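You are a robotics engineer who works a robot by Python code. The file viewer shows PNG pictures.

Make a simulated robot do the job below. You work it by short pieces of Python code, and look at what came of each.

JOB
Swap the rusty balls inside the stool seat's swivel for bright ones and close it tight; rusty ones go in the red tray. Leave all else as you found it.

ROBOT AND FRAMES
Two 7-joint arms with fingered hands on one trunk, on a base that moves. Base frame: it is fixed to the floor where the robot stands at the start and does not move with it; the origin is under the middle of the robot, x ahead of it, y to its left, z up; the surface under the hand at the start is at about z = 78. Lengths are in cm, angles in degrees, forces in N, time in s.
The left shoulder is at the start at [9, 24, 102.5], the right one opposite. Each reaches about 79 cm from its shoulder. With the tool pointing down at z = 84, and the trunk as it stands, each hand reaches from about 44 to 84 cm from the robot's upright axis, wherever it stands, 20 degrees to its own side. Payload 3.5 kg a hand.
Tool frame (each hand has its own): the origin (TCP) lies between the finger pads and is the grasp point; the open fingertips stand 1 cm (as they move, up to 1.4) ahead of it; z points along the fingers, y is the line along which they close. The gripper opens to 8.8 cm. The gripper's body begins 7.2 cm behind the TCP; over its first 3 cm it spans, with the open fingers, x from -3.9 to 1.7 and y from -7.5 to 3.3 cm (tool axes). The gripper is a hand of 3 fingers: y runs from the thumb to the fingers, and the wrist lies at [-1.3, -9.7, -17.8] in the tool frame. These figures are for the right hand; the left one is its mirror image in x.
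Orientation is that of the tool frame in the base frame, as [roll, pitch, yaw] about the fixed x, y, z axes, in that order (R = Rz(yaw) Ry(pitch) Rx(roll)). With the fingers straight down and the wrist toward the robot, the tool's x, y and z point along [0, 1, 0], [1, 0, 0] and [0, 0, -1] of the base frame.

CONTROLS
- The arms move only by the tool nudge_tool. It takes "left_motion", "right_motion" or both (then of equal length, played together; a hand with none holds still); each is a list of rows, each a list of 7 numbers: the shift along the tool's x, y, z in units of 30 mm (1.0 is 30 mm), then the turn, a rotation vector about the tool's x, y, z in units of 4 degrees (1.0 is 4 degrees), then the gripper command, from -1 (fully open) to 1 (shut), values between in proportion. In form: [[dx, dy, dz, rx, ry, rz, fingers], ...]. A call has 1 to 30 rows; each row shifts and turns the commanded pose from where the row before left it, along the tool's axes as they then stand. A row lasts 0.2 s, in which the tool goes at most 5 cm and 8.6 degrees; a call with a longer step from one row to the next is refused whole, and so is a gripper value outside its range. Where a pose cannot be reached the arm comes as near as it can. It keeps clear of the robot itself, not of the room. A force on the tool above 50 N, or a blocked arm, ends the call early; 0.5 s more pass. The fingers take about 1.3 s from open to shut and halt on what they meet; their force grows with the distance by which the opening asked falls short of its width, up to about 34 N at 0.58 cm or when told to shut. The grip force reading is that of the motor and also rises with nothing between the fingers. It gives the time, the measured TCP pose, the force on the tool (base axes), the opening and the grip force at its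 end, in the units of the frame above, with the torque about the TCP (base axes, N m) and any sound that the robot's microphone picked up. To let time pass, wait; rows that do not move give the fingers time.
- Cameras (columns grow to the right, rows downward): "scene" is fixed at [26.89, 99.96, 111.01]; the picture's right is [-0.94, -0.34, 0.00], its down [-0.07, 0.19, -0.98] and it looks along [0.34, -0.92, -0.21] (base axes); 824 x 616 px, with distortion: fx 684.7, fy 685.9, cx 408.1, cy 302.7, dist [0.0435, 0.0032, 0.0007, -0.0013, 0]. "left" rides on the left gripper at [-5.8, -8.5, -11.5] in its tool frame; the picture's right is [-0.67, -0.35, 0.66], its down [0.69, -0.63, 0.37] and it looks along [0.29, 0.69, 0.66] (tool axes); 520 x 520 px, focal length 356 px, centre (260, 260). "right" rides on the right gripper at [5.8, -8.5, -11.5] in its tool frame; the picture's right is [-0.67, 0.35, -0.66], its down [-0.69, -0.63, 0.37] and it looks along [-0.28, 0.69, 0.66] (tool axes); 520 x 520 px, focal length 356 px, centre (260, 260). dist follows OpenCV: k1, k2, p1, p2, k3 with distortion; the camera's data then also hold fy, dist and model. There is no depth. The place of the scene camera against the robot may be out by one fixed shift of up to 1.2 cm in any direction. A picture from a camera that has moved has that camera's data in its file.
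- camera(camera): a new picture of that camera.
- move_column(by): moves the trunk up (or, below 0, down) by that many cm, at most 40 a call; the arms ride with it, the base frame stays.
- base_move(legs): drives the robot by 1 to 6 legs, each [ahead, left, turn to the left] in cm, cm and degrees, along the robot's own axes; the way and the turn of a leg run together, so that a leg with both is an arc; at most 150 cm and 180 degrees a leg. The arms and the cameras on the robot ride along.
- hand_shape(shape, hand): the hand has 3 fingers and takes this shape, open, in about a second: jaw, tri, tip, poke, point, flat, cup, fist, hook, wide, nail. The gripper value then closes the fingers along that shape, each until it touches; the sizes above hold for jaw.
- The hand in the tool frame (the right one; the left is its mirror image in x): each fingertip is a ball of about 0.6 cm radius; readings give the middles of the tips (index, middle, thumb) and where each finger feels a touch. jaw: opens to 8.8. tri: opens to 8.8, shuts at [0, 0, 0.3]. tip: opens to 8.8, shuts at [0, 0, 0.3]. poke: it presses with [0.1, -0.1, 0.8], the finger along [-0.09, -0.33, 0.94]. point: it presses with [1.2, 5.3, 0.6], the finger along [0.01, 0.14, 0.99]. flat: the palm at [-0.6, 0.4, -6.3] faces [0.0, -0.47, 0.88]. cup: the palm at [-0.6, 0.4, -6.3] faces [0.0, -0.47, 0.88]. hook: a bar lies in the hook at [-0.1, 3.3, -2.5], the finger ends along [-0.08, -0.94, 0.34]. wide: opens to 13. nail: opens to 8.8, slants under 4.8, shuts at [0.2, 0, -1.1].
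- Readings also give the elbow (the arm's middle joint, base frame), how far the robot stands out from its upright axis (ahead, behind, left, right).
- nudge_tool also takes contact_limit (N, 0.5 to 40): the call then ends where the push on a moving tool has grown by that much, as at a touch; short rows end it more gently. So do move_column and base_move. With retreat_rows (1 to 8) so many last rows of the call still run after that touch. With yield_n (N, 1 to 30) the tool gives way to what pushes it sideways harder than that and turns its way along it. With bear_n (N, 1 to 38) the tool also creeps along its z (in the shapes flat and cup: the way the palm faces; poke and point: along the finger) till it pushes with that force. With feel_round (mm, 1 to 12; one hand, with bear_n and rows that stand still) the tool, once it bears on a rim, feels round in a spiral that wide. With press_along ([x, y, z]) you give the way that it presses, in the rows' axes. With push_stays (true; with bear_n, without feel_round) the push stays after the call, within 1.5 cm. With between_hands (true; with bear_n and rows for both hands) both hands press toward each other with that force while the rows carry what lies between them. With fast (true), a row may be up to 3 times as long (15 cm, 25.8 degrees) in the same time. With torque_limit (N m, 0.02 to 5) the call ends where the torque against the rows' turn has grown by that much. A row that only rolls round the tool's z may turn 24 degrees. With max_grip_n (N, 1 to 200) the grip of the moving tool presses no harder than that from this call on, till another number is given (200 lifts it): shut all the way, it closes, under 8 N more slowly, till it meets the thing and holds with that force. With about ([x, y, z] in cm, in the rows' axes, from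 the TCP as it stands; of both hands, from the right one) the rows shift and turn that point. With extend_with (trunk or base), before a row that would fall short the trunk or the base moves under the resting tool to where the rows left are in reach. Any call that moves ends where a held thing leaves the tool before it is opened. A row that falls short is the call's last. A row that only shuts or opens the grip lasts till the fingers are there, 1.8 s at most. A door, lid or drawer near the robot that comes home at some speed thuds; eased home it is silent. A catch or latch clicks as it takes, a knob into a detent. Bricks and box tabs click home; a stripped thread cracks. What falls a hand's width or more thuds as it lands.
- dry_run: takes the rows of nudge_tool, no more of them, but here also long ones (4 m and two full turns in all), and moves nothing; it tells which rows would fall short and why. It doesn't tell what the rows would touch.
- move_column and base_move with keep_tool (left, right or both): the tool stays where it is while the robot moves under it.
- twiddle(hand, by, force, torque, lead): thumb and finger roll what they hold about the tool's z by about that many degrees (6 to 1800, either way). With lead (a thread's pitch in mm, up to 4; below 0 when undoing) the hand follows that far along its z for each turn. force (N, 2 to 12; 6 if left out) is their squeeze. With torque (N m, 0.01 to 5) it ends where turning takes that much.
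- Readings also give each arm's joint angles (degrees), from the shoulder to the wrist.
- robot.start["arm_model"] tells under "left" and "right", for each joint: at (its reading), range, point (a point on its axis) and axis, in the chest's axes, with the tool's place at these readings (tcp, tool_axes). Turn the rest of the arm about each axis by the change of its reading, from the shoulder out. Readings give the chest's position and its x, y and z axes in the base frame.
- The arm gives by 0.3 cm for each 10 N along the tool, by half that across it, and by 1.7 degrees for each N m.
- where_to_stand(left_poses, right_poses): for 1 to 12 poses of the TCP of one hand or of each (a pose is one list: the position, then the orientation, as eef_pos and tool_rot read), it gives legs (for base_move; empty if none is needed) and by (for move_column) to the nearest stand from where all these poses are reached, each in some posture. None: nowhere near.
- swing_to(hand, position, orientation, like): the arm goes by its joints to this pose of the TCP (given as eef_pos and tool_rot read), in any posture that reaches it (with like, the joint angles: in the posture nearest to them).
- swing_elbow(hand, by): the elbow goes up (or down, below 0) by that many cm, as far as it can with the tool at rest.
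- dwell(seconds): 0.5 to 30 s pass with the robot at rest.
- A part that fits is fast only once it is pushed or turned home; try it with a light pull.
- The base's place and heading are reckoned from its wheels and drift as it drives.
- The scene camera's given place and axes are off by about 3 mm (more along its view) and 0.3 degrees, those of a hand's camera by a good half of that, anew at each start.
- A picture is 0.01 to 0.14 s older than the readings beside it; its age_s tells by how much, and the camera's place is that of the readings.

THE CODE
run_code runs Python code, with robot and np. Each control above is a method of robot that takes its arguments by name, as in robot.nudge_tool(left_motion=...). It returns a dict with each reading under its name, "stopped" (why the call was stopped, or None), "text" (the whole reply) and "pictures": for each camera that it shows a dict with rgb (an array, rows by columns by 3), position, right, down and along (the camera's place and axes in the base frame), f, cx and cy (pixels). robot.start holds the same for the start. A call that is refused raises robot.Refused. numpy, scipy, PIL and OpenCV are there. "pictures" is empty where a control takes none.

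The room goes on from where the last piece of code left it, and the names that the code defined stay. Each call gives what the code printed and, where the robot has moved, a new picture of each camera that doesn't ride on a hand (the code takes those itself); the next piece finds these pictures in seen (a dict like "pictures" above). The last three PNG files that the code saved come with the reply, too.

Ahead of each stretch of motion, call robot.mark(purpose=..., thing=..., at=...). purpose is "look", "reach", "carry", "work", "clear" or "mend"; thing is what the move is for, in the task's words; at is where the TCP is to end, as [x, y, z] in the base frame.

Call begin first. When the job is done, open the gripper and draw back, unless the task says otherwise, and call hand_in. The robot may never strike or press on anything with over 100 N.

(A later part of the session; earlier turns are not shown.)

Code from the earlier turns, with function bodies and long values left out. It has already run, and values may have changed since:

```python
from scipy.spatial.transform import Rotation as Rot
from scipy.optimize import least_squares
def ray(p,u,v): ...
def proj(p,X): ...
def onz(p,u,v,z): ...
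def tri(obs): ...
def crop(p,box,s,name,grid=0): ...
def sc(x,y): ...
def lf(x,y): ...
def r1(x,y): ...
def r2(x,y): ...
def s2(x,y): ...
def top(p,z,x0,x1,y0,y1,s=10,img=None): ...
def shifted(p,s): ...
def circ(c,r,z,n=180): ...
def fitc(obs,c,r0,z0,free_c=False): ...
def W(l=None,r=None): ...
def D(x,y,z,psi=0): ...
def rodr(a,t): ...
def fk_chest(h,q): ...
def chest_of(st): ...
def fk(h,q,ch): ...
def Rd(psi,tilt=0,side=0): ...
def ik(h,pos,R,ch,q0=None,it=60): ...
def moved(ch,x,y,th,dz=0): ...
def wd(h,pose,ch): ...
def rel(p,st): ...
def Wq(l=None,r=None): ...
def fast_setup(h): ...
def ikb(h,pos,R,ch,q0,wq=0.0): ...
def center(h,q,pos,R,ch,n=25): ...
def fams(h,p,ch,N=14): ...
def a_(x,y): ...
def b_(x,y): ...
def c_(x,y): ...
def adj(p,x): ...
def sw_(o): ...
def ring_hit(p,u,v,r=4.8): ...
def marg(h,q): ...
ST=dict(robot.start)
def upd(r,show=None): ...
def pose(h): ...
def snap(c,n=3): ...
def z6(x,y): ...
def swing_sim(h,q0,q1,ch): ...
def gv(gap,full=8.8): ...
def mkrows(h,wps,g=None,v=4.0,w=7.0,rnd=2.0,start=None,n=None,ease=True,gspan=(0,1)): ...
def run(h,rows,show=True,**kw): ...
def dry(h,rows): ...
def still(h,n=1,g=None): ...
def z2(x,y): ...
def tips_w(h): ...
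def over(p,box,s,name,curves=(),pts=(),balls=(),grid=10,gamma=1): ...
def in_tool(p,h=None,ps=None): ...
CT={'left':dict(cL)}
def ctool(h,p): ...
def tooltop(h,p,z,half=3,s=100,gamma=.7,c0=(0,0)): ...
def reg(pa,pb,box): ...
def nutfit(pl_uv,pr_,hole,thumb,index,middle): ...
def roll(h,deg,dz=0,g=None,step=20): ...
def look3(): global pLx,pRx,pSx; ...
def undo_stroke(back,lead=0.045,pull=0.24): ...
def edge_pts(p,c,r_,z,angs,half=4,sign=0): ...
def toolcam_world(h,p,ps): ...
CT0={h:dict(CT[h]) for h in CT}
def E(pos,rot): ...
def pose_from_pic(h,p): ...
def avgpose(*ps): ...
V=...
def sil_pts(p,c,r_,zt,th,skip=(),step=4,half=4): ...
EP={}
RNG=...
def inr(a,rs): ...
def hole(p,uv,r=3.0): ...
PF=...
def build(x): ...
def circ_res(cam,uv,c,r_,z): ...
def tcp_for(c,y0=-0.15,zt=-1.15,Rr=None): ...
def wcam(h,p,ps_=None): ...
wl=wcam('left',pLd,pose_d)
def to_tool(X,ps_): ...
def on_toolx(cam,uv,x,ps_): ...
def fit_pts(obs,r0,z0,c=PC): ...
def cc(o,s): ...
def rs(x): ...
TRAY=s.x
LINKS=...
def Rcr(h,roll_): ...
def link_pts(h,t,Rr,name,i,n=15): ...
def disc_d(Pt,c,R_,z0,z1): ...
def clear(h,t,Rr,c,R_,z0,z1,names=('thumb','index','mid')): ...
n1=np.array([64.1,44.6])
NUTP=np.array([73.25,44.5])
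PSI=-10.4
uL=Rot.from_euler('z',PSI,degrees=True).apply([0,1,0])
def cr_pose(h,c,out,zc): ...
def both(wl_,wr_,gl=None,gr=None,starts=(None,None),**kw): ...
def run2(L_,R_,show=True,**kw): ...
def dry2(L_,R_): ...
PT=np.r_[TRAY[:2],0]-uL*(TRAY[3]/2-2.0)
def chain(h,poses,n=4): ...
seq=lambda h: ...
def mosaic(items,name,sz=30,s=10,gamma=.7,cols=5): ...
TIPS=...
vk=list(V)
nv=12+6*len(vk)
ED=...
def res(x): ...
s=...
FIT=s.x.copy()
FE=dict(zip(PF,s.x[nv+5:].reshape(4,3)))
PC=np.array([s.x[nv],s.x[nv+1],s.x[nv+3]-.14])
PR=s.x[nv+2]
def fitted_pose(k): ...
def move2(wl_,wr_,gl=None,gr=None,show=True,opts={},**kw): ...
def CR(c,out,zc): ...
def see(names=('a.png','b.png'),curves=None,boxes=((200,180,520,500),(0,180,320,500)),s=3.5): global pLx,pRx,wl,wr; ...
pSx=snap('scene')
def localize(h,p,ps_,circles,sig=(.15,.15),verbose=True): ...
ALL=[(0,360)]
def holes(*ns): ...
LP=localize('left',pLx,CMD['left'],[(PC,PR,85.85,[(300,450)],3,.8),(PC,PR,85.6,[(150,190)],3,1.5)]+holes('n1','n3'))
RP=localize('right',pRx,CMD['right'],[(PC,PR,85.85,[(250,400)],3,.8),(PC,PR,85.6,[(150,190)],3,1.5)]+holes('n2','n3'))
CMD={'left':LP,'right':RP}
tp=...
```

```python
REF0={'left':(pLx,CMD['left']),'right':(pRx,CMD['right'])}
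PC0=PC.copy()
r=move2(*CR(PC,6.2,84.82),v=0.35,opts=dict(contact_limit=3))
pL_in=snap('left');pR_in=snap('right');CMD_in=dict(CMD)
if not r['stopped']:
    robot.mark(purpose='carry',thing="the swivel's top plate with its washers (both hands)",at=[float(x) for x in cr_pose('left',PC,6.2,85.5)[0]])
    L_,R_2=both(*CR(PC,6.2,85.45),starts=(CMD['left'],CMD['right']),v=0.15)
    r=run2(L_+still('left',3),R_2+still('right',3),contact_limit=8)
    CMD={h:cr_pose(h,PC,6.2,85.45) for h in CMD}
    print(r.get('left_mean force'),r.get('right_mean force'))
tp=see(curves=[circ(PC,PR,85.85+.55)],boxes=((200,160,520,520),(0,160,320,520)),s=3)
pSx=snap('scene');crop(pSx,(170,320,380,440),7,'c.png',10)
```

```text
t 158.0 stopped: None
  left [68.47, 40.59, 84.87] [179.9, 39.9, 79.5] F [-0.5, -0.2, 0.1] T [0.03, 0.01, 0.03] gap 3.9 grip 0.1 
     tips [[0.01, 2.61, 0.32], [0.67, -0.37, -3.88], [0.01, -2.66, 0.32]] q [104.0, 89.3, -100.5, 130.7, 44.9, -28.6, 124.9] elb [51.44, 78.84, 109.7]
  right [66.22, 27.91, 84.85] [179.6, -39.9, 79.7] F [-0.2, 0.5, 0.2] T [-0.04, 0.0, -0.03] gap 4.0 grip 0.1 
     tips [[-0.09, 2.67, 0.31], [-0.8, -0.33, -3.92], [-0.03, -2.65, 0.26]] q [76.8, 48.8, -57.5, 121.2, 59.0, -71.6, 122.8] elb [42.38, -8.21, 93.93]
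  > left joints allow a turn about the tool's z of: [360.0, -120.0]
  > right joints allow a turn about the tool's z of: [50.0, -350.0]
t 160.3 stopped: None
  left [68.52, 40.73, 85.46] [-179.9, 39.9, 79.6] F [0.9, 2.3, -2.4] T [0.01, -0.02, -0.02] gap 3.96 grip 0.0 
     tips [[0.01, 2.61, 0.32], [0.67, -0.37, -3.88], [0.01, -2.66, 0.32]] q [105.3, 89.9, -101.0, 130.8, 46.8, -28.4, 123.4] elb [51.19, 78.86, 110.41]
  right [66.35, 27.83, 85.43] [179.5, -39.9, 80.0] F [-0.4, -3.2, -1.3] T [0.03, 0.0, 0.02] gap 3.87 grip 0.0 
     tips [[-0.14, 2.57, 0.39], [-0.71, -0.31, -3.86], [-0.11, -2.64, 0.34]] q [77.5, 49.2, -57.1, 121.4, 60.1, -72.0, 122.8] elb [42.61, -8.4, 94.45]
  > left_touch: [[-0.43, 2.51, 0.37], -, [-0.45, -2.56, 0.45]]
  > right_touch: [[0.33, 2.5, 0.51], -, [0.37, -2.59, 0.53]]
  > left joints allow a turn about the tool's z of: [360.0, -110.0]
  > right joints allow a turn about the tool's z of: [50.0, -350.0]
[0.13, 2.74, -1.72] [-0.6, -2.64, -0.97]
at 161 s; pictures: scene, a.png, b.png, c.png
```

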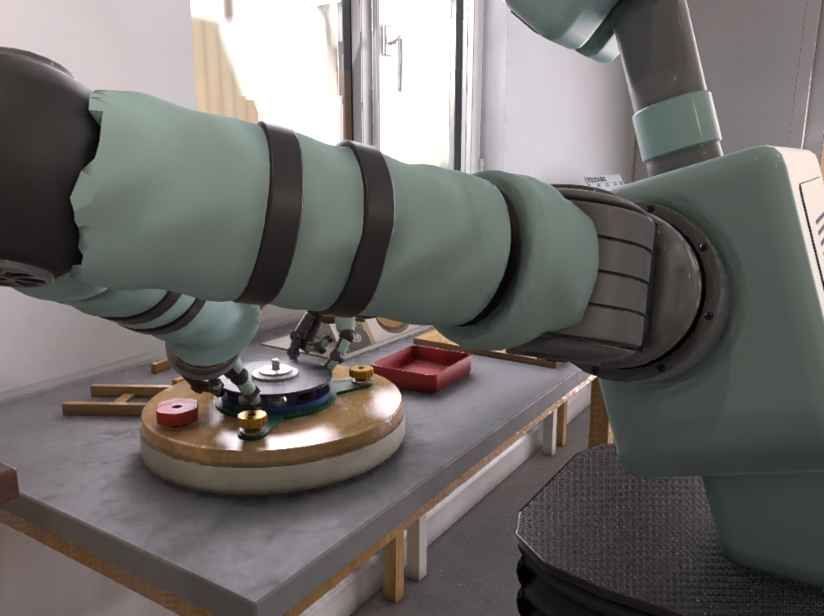

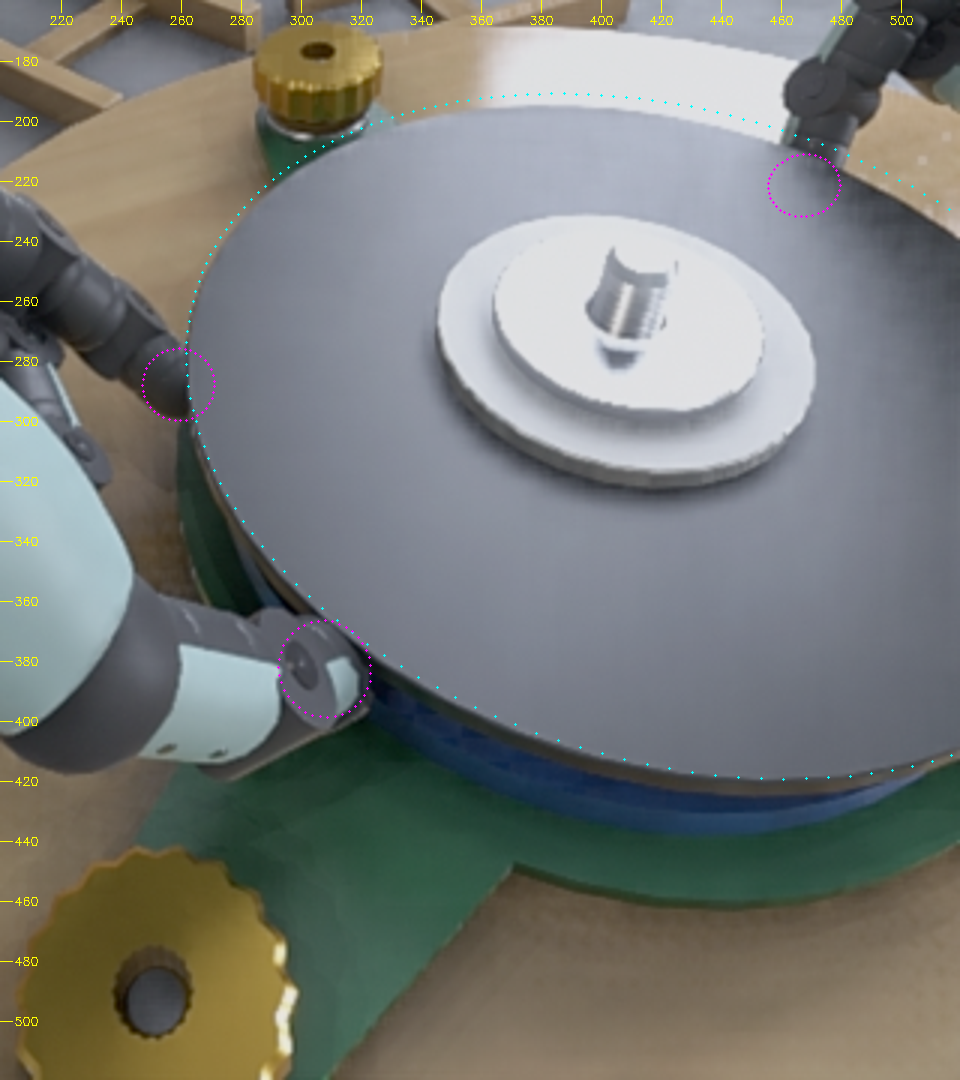

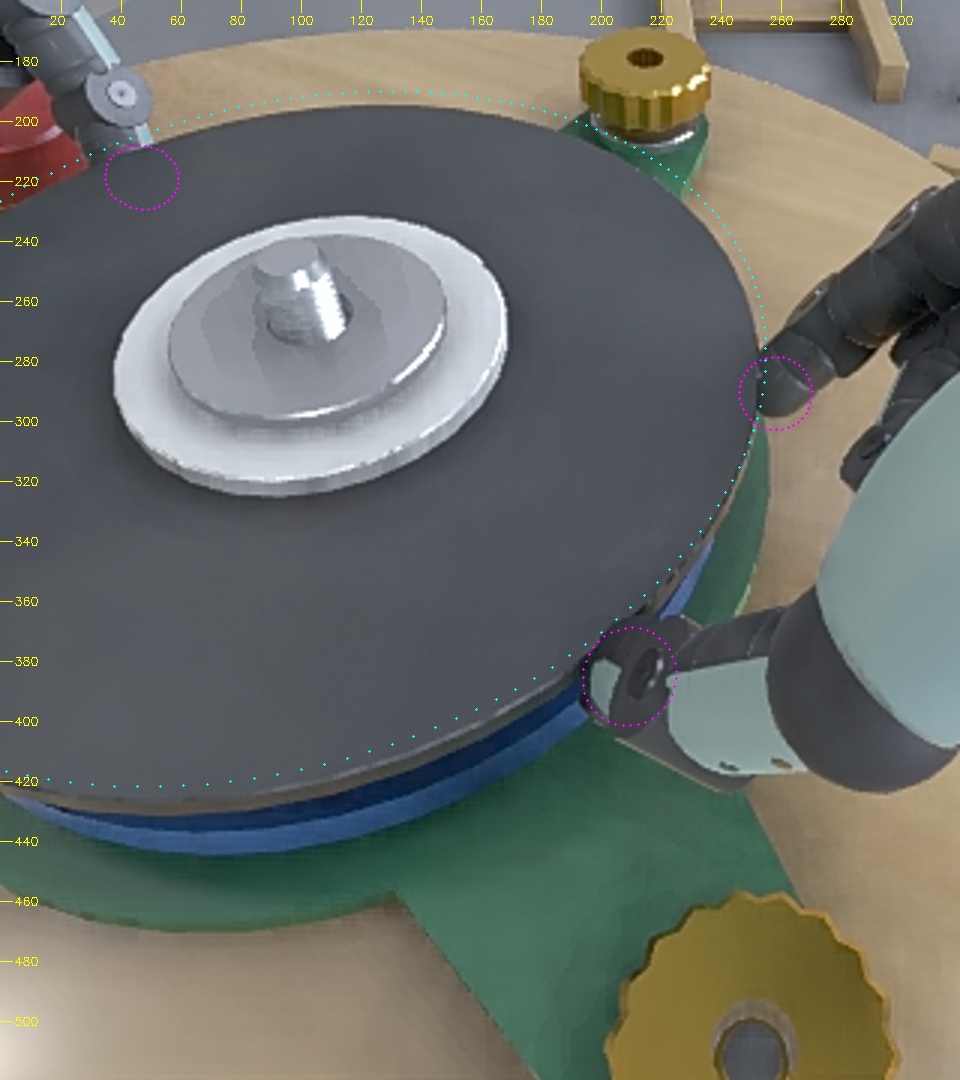

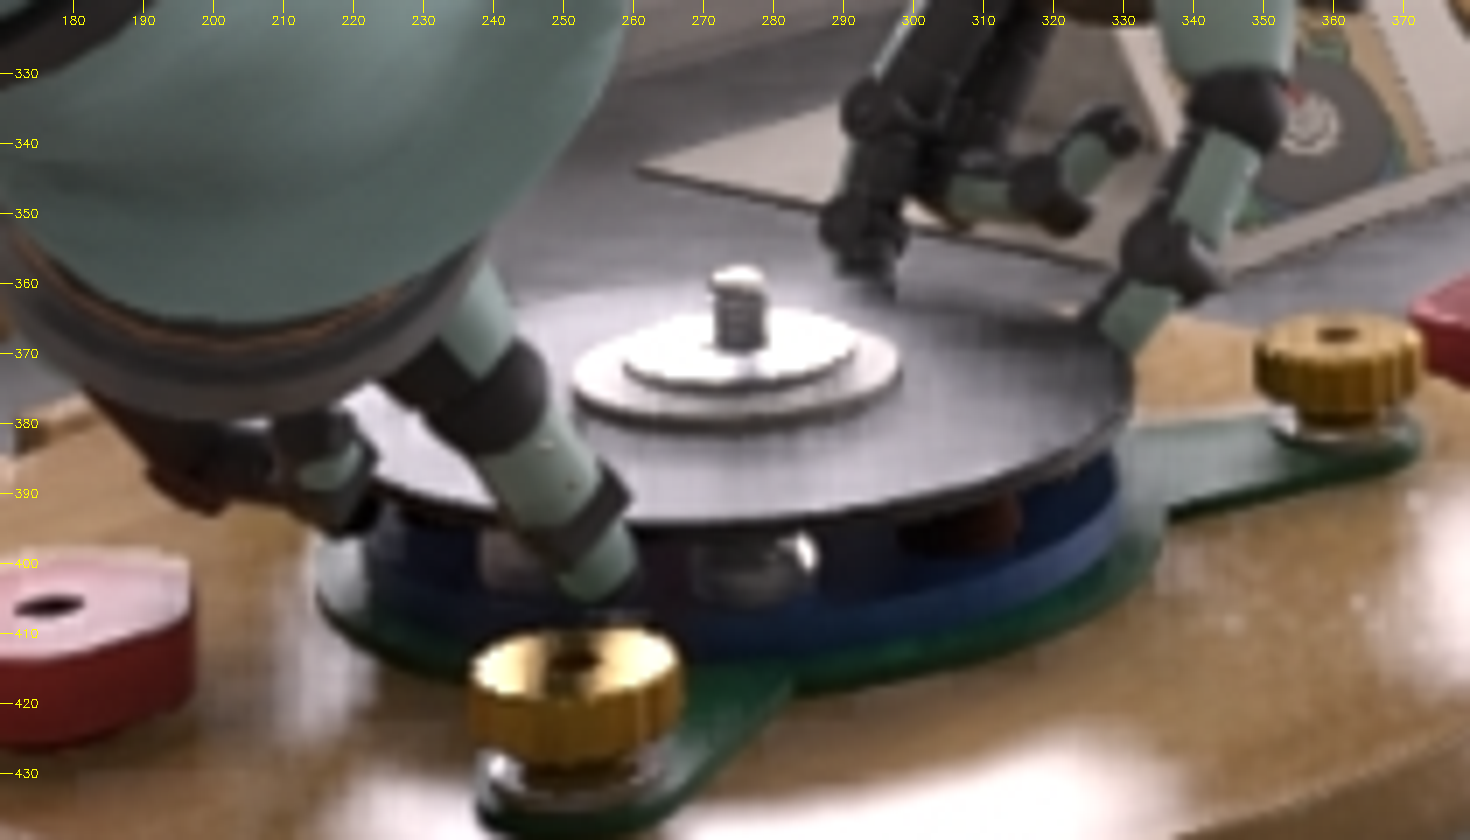

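```python
for n in LINKS:
    LINKS[n]=[(a,b,r_) for a,b,r_ in LINKS[n]]
LINKS['thumb'][0]=([0.0,-2.65,.3],[0,-3.4,-1.49],.53);LINKS['index'][0]=([0,2.62,.33],[0,3.25,-.78],.52)
for roll_ in(40,45,50):
  for zc in(84.65,84.72,84.82):
    Rr=Rd(PSI,side=-roll_)
    for out in np.arange(8,5,-.01):
        tipc=np.r_[PC[:2],zc]+uL*out;t=tipc-Rr@[0,-.03,.33]
        if min(clear('left',t,Rr,PC,6.43,85.6,85.86))<=0:break
    f=lambda l:[float(x) for x in l]
    print(roll_,zc,'out',round(out,2),'plate',f(clear('left',t,Rr,PC,6.43,85.6,85.86)),'visual',f(clear('left',t,Rr,PC,6.57,85.6,85.86)),'cage',f(clear('left',t,Rr,PC,6.17,83.4,84.12)),'n1',f(clear('left',t,Rr,n1,1.45,83,85.3)),'nut',f(clear('left',t,Rr,NUTP,2.2,83,85.1)),'overlap',round(np.sqrt(6.95**2-2.63**2)-out,2))
```

```text
40 84.65 out 5.66 plate [0.0, 0.05, 1.37] visual [-0.1, -0.05, 1.23] cage [0.03, 0.02, 2.5] n1 [1.17, 6.7, 3.41] nut [5.0, 1.64, 1.05] overlap 0.77
40 84.72 out 5.74 plate [0.0, 0.05, 1.46] visual [-0.1, -0.04, 1.33] cage [0.11, 0.1, 2.6] n1 [1.15, 6.67, 3.43] nut [5.02, 1.62, 1.06] overlap 0.69
40 84.82 out 5.85 plate [0.0, 0.05, 1.59] visual [-0.1, -0.05, 1.46] cage [0.24, 0.22, 2.75] n1 [1.15, 6.62, 3.47] nut [5.05, 1.6, 1.08] overlap 0.58
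45 84.65 out 5.56 plate [0.0, 0.05, 1.36] visual [-0.09, -0.06, 1.22] cage [0.02, 0.01, 2.37] n1 [1.04, 6.69, 3.28] nut [4.81, 1.48, 0.87] overlap 0.87
45 84.72 out 5.65 plate [0.0, 0.05, 1.46] visual [-0.09, -0.04, 1.32] cage [0.1, 0.08, 2.48] n1 [1.03, 6.71, 3.3] nut [4.82, 1.49, 0.86] overlap 0.78
45 84.82 out 5.78 plate [0.0, 0.04, 1.6] visual [-0.09, -0.04, 1.46] cage [0.22, 0.2, 2.64] n1 [1.02, 6.65, 3.33] nut [4.84, 1.46, 0.86] overlap 0.65
50 84.65 out 5.45 plate [0.0, 0.05, 1.35] visual [-0.08, -0.07, 1.21] cage [0.02, 0.01, 2.23] n1 [0.9, 6.56, 3.17] nut [4.62, 1.27, 0.67] overlap 0.98
50 84.72 out 5.55 plate [0.0, 0.05, 1.45] visual [-0.08, -0.03, 1.31] cage [0.09, 0.08, 2.35] n1 [0.9, 6.58, 3.18] nut [4.63, 1.28, 0.67] overlap 0.88
50 84.82 out 5.7 plate [0.0, 0.04, 1.6] visual [-0.08, -0.04, 1.47] cage [0.2, 0.19, 2.52] n1 [0.89, 6.62, 3.2] nut [4.65, 1.3, 0.66] overlap 0.73
at 161 s; pictures: none, as the robot has not moved
```

```python
ROLL=45
robot.mark(purpose='reach',thing="the swivel's top plate with its washers (deeper under the rim)",at=[float(x) for x in cr_pose('left',PC,5.72,84.76)[0]])
a=CR(PC,6.15,84.8);b=CR(PC,5.72,84.76)
r=move2(a[0]+b[0],a[1]+b[1],v=0.25,w=2,rnd=.1,opts=dict(contact_limit=6))
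pL_in=snap('left');pR_in=snap('right');CMD_in=dict(CMD)
if not r['stopped']:
    robot.mark(purpose='carry',thing="the swivel's top plate with its washers (both hands)",at=[float(x) for x in cr_pose('left',PC,5.72,85.6)[0]])
    L_,R_2=both(*CR(PC,5.72,85.6),starts=(CMD['left'],CMD['right']),v=0.2)
    r=run2(L_+still('left',3),R_2+still('right',3),contact_limit=8)
    CMD={h:cr_pose(h,PC,5.72,85.6) for h in CMD}
    print(r.get('left_mean force'),r.get('right_mean force'))
tp=see(curves=[circ(PC,PR,85.85+.7)],boxes=((200,160,520,520),(0,160,320,520)),s=3)
pSx=snap('scene');crop(pSx,(170,320,380,440),7,'c.png',10)
```

```text
t 162.8 stopped: None
  left [68.5, 40.25, 84.83] [179.7, 45.0, 79.2] F [-0.1, 0.0, 0.7] T [0.03, 0.01, -0.01] gap 4.05 grip 0.1 
     tips [[0.01, 2.61, 0.32], [0.67, -0.37, -3.88], [0.01, -2.66, 0.32]] q [97.3, 89.7, -95.6, 129.9, 37.0, -23.8, 130.0] elb [51.04, 79.78, 108.34]
  right [66.46, 28.29, 84.85] [179.7, -44.9, 79.8] F [0.2, 0.4, 0.8] T [0.05, 0.02, 0.03] gap 4.04 grip 0.1 
     tips [[-0.06, 2.67, 0.3], [-0.71, -0.31, -3.86], [-0.01, -2.64, 0.3]] q [73.1, 48.7, -55.6, 121.0, 55.2, -66.0, 121.9] elb [41.82, -8.86, 92.63]
  > left_touch: [[-0.07, 2.84, 0.4], -, -]
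  > right_touch: [-, -, [-0.06, -2.84, 0.81]]
  > left joints allow a turn about the tool's z of: [360.0, -120.0]
  > right joints allow a turn about the tool's z of: [50.0, -350.0]
t 165.3 stopped: None
  left [68.52, 40.24, 85.6] [179.9, 45.0, 79.4] F [0.2, 2.0, -1.5] T [-0.01, 0.0, 0.04] gap 3.78 grip 0.0 
     tips [[0.07, 2.59, 0.32], [0.67, -0.37, -3.88], [0.09, -2.7, 0.23]] q [99.5, 89.6, -97.9, 129.8, 37.0, -23.4, 130.6] elb [50.96, 79.41, 109.28]
  right [66.4, 28.29, 85.6] [179.7, -44.9, 79.8] F [-0.8, -3.4, -2.2] T [-0.02, 0.0, -0.04] gap 4.0 grip 0.1 
     tips [[-0.02, 2.62, 0.46], [-0.71, -0.31, -3.86], [-0.01, -2.64, 0.3]] q [73.3, 48.7, -55.5, 120.9, 55.8, -66.2, 121.9] elb [41.68, -8.62, 93.37]
  > left_touch: [[-0.41, 2.79, -0.18], -, [-0.41, -2.91, -0.19]]
  > right_touch: [[0.41, 2.8, -0.1], -, [0.36, -2.8, -0.1]]
  > left joints allow a turn about the tool's z of: [360.0, -120.0]
  > right joints allow a turn about the tool's z of: [50.0, -350.0]
[0.16, 2.23, -2.28] [-0.65, -2.37, -2.26]
at 165 s; pictures: scene, a.png, b.png, c.png
```

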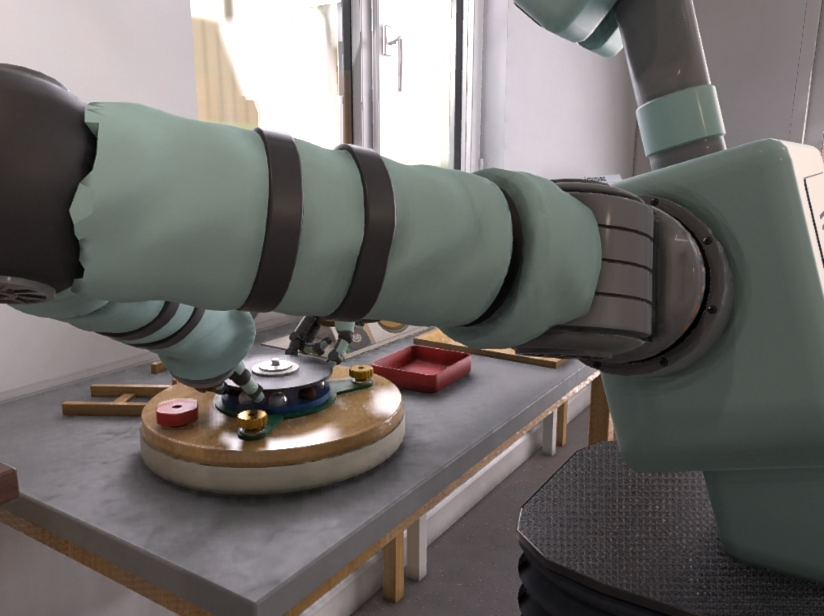

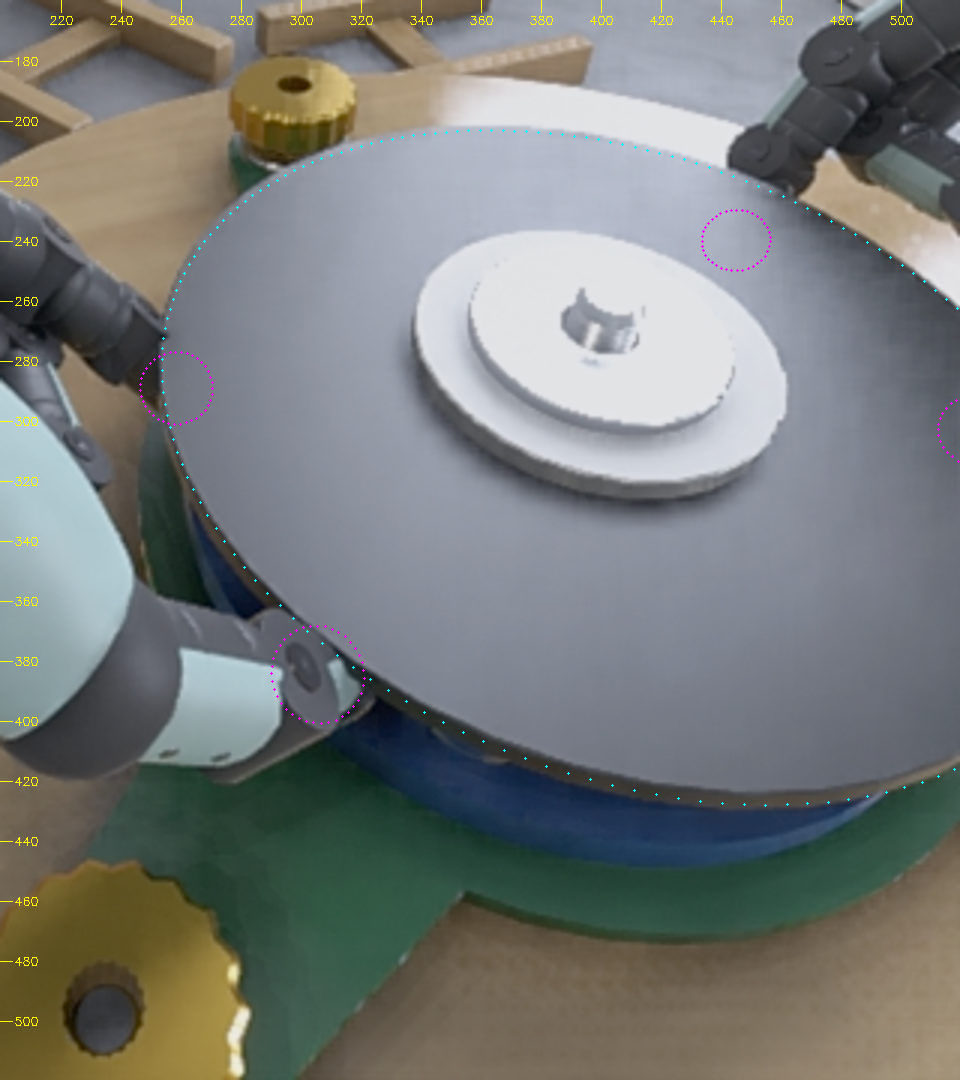

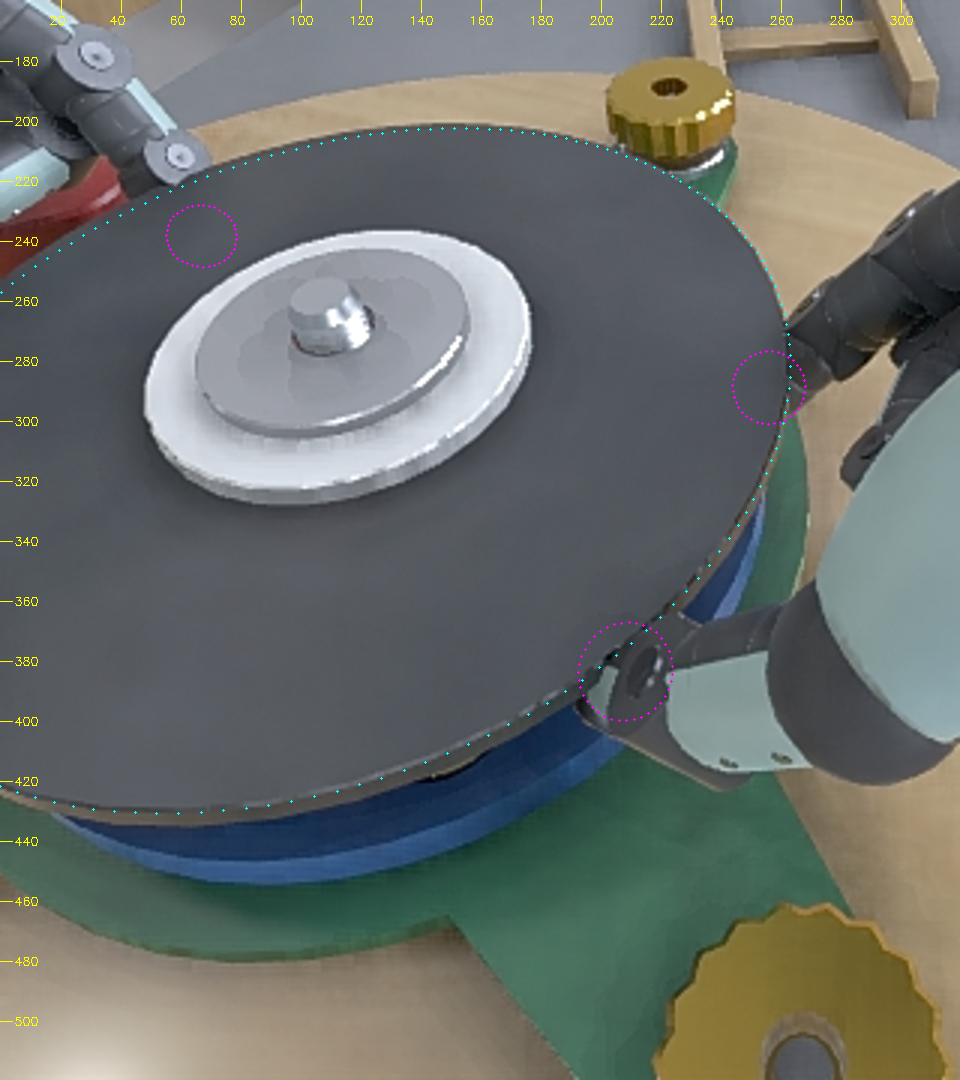

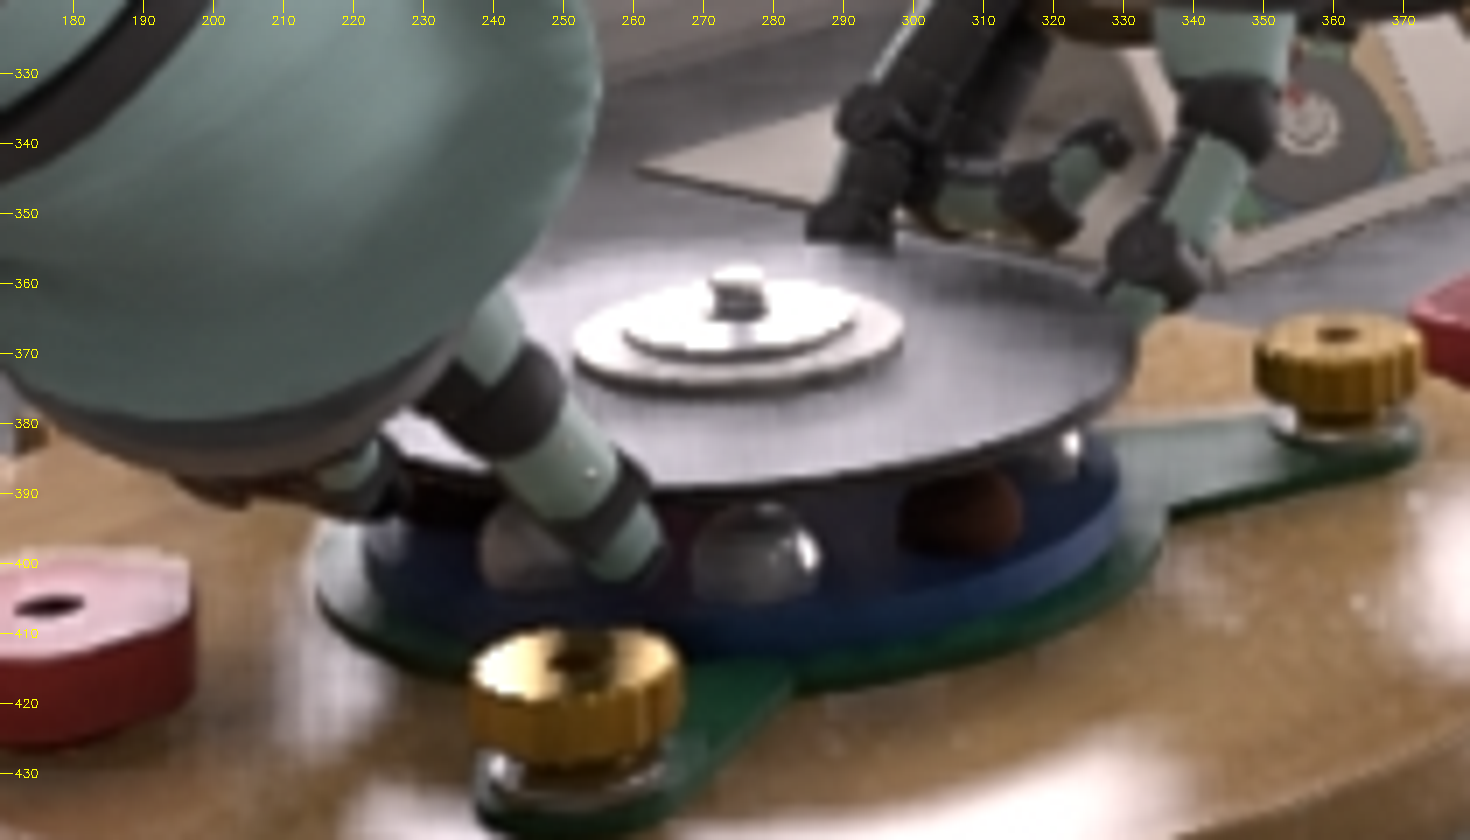

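```python
pL_up=pLx;pR_up=pRx;CMD_up=dict(CMD)
L_,R_2=both(*CR(PC,5.5,86.1),starts=(CMD['left'],CMD['right']),v=0.2)
r=run2(L_+still('left',3),R_2+still('right',3),contact_limit=10)
CMD={h:cr_pose(h,PC,5.5,86.1) for h in CMD}
print(r.get('left_mean force'),r.get('right_mean force'))
pa=snap('left',1);pb=snap('right',1)
r=upd(robot.dwell(seconds=1.5),'left right');print(r.get('left_mean force'),r.get('right_mean force'))
tp=see(curves=[circ(PC,PR,85.85+1.4)],boxes=((200,160,520,520),(0,160,320,520)),s=3)
print(reg(pa,pLx,(330,215,470,335)),reg(pb,pRx,(40,215,190,335)))
pSx=snap('scene');crop(pSx,(170,320,380,440),7,'c.png',10)
```

```text
t 167.2 stopped: None
  left [68.5, 40.13, 86.07] [179.8, 45.0, 79.3] F [1.5, 4.3, -2.0] T [-0.03, -0.02, 0.02] gap 4.0 grip 0.2 
     tips [[-0.04, 2.63, 0.26], [0.67, -0.37, -3.88], [0.0, -2.59, 0.23]] q [100.8, 89.8, -98.4, 130.1, 38.7, -23.7, 129.9] elb [51.14, 79.38, 109.79]
  right [66.39, 28.44, 86.19] [179.6, -44.8, 79.9] F [-0.4, -5.0, -1.5] T [0.02, -0.02, -0.02] gap 3.93 grip 0.0 
     tips [[-0.02, 2.62, 0.46], [-0.71, -0.31, -3.86], [-0.01, -2.64, 0.3]] q [73.9, 48.6, -55.4, 121.0, 56.5, -66.9, 122.3] elb [41.53, -8.63, 93.75]
  > left_touch: [[-0.41, 2.8, -0.33], -, [-0.49, -2.9, -0.38]]
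  > right_touch: [[0.41, 2.74, -0.16], -, [0.39, -2.77, -0.29]]
  > left joints allow a turn about the tool's z of: [360.0, -120.0]
  > right joints allow a turn about the tool's z of: [50.0, -350.0]
[0.87, 4.22, -2.15] [-0.76, -4.05, -2.09]
t 168.7 stopped: None
  left [68.49, 40.12, 86.07] [179.8, 45.0, 79.3] F [1.3, 3.4, -2.8] T [-0.04, 0.0, -0.01] gap 3.97 grip 0.0 
     tips [[-0.04, 2.63, 0.26], [0.67, -0.37, -3.88], [-0.01, -2.68, 0.34]] q [100.8, 89.8, -98.3, 130.1, 38.6, -23.8, 129.9] elb [51.14, 79.38, 109.79]
  right [66.39, 28.44, 86.19] [179.6, -44.8, 79.9] F [-1.4, -3.8, -1.9] T [-0.02, -0.02, -0.01] gap 4.08 grip 0.0 
     tips [[0.0, 2.58, 0.25], [-0.71, -0.31, -3.86], [-0.01, -2.64, 0.3]] q [73.9, 48.6, -55.4, 121.0, 56.5, -66.8, 122.3] elb [41.53, -8.63, 93.75]
  > left_touch: [[-0.38, 2.75, -0.3], -, [-0.55, -2.9, -0.28]]
  > right_touch: [[0.42, 2.72, -0.32], -, [0.45, -2.82, -0.34]]
[0.59, 3.95, -1.9] [-0.85, -4.09, -2.32]
(array([0.34, 0.18], dtype=float32), 0.993) (array([0.25, 0.03], dtype=float32), 0.997)
at 169 s; pictures: scene, a.png, b.png, c.png
```

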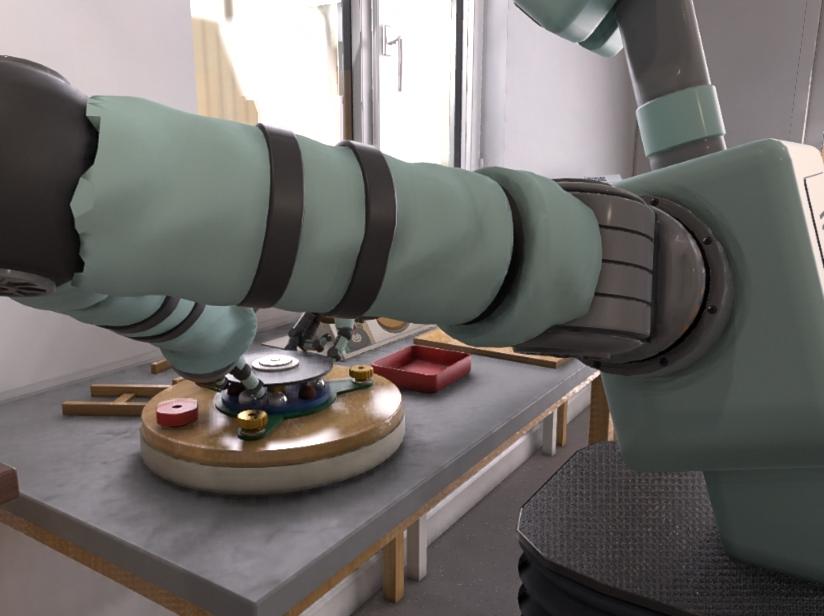

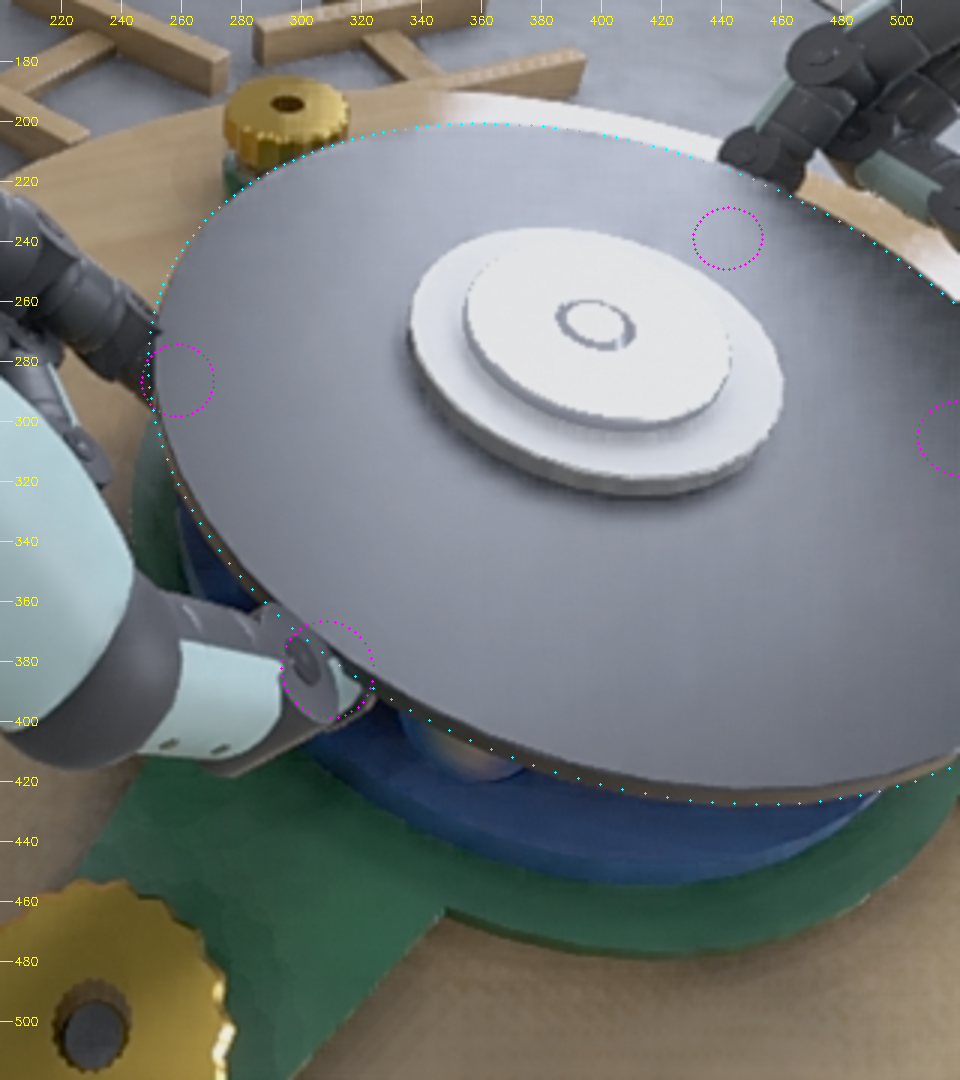

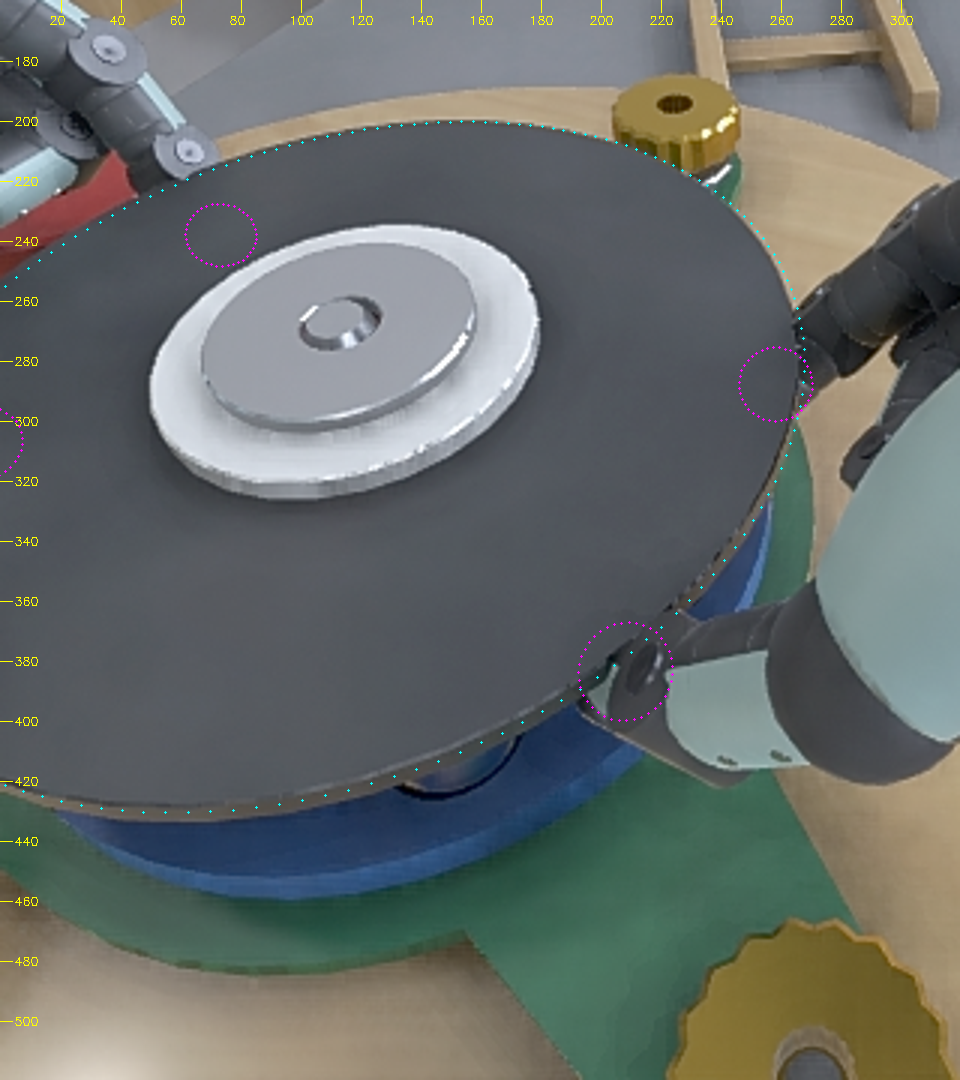

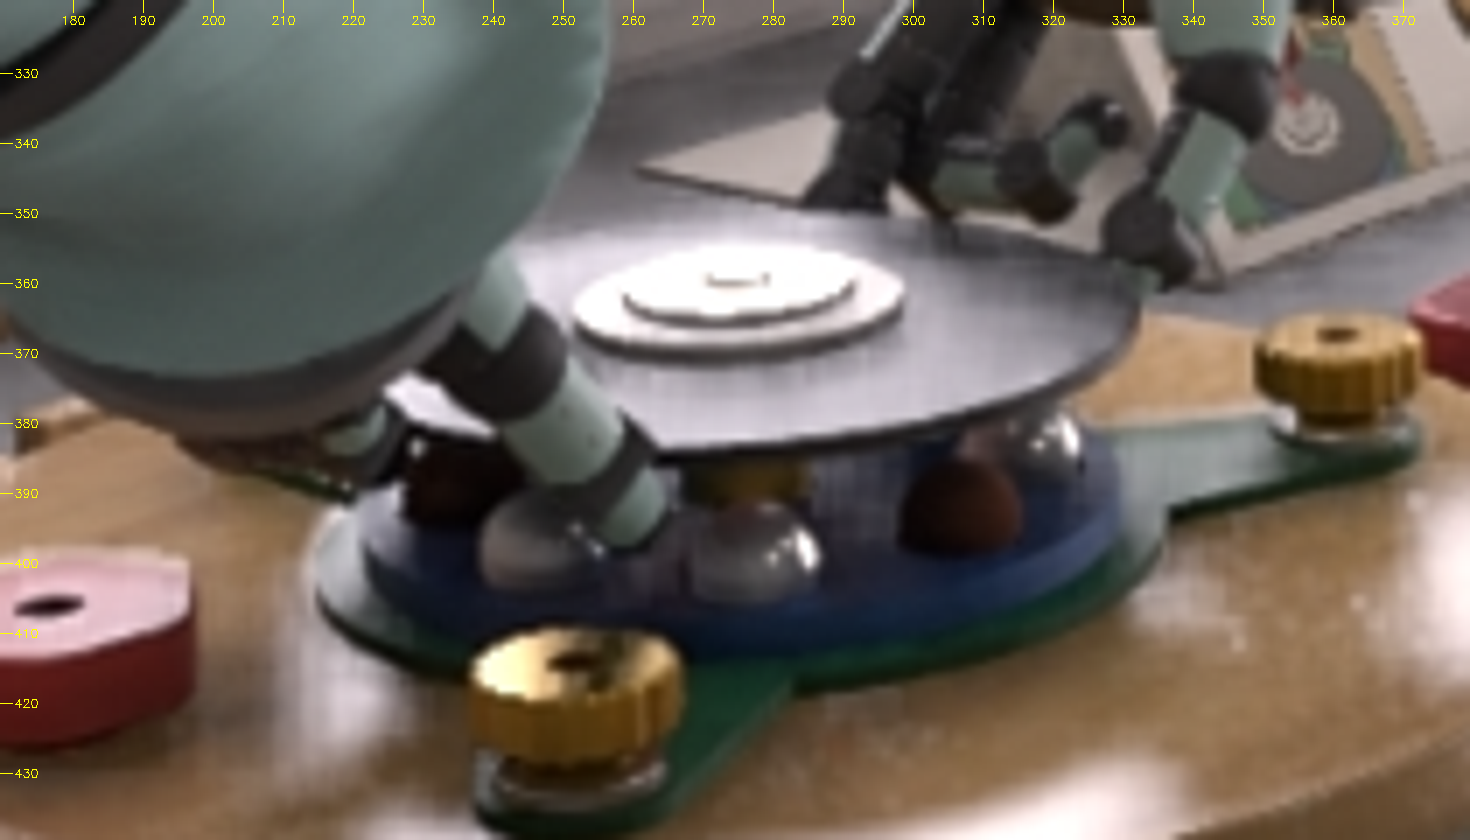

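```python
REF1={'left':(pLx,CMD['left']),'right':(pRx,CMD['right']),'scene':pSx}
OUT=5.5
def CRs(pts): return [cr_pose('left',c,OUT,z) for c,z in pts],[cr_pose('right',c,OUT,z) for c,z in pts]
mid=PC*.3+PT*.7
wl_,wr_=CRs([(PC,90.2),(mid,90.2),(PT,86.5),(PT,83.0)])
L_,R_2=both(wl_,wr_,starts=(CMD['left'],CMD['right']),v=2.0,rnd=1.3)
print(len(L_))
def trace(h,rows,start):
    p,Rr=start;out=[]
    for r_ in rows:
        p=p+Rr@np.array(r_[:3])*3;Rr=Rr@Rot.from_rotvec(np.radians(np.array(r_[3:6])*4)).as_matrix();out.append(p)
    return np.array(out)
print(trace('left',L_,CMD['left']))
```

```text
27
[[68.49 39.96 86.56]
 [68.49 39.96 87.24]
 [68.48 39.94 88.29]
 [68.42 39.72 89.51]
 [68.17 38.81 90.28]
 [67.69 37.14 90.43]
 [67.16 35.25 90.43]
 [66.62 33.35 90.43]
 [66.08 31.45 90.43]
 [65.55 29.55 90.43]
 [65.01 27.65 90.43]
 [64.47 25.75 90.43]
 [63.93 23.85 90.43]
 [63.4  21.95 90.43]
 [62.86 20.05 90.43]
 [62.32 18.16 90.35]
 [61.81 16.33 89.97]
 [61.3  14.54 89.33]
 [60.8  12.78 88.65]
 [60.32 11.09 88.01]
 [59.89  9.55 87.38]
 [59.57  8.42 86.63]
 [59.43  7.92 85.65]
 [59.39  7.79 84.66]
 [59.38  7.77 83.88]
 [59.38  7.76 83.4 ]
 [59.38  7.76 83.23]]
at 169 s; pictures: none, as the robot has not moved
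```

```python
robot.mark(purpose='carry',thing="the swivel's top plate with its washers (both hands)",at=[float(x) for x in cr_pose('left',PT,OUT,79.8)[0]])
r=run2(L_,R_2);CMD={'left':wl_[-1],'right':wr_[-1]}
def tray_curve(z=81.0):
    a=np.radians(TRAY[2]);f=np.array([np.cos(a),np.sin(a),0]);l=np.array([-np.sin(a),np.cos(a),0]);c=np.r_[TRAY[:2],z]
    cs_=[c+i*f*TRAY[4]/2+j*l*TRAY[3]/2 for i,j in((1,1),(1,-1),(-1,-1),(-1,1),(1,1))]
    return np.concatenate([np.linspace(cs_[i],cs_[i+1],30) for i in range(4)])
tp=see(curves=[circ(PT,PR,83+1.15),tray_curve()],boxes=((0,0,520,520),(0,0,520,520)),s=2)
pSx=snap('scene');crop(pSx,(330,280,530,420),7,'c.png',10)
print(reg(REF1['left'][0],pLx,(330,215,470,335)),reg(REF1['right'][0],pRx,(40,215,190,335)))
```

```text
t 174.6 stopped: None
  left [59.37, 7.61, 82.99] [179.8, 44.7, 79.3] F [-0.1, 3.7, -3.0] T [-0.02, 0.01, 0.0] gap 3.92 grip 0.0 
     tips [[-0.03, 2.59, 0.39], [0.67, -0.37, -3.88], [-0.01, -2.68, 0.34]] q [94.8, 23.8, -78.7, 104.0, 45.4, -73.8, 154.2] elb [60.15, 50.31, 97.37]
  right [57.35, -3.81, 83.07] [179.7, -45.1, 79.8] F [-0.1, -3.2, -1.9] T [0.05, 0.01, 0.06] gap 4.02 grip 0.1 
     tips [[0.0, 2.58, 0.25], [-0.71, -0.31, -3.86], [-0.01, -2.64, 0.3]] q [26.5, 100.9, -29.3, 113.0, 148.7, -22.4, 3.8] elb [18.48, -18.89, 106.03]
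  > left_touch: [[-0.41, 3.02, -0.44], -, [-0.46, -3.07, -0.37]]
  > right_touch: [[0.55, 3.09, -0.5], -, [0.58, -3.02, -0.63]]
  > left joints allow a turn about the tool's z of: [350.0, -50.0]
  > right joints allow a turn about the tool's z of: [0.0, -80.0]
(array([-1.42, -3.24], dtype=float32), 0.904) (array([ 2.68, -0.28], dtype=float32), 0.953)
at 175 s; pictures: scene, a.png, b.png, c.png
```

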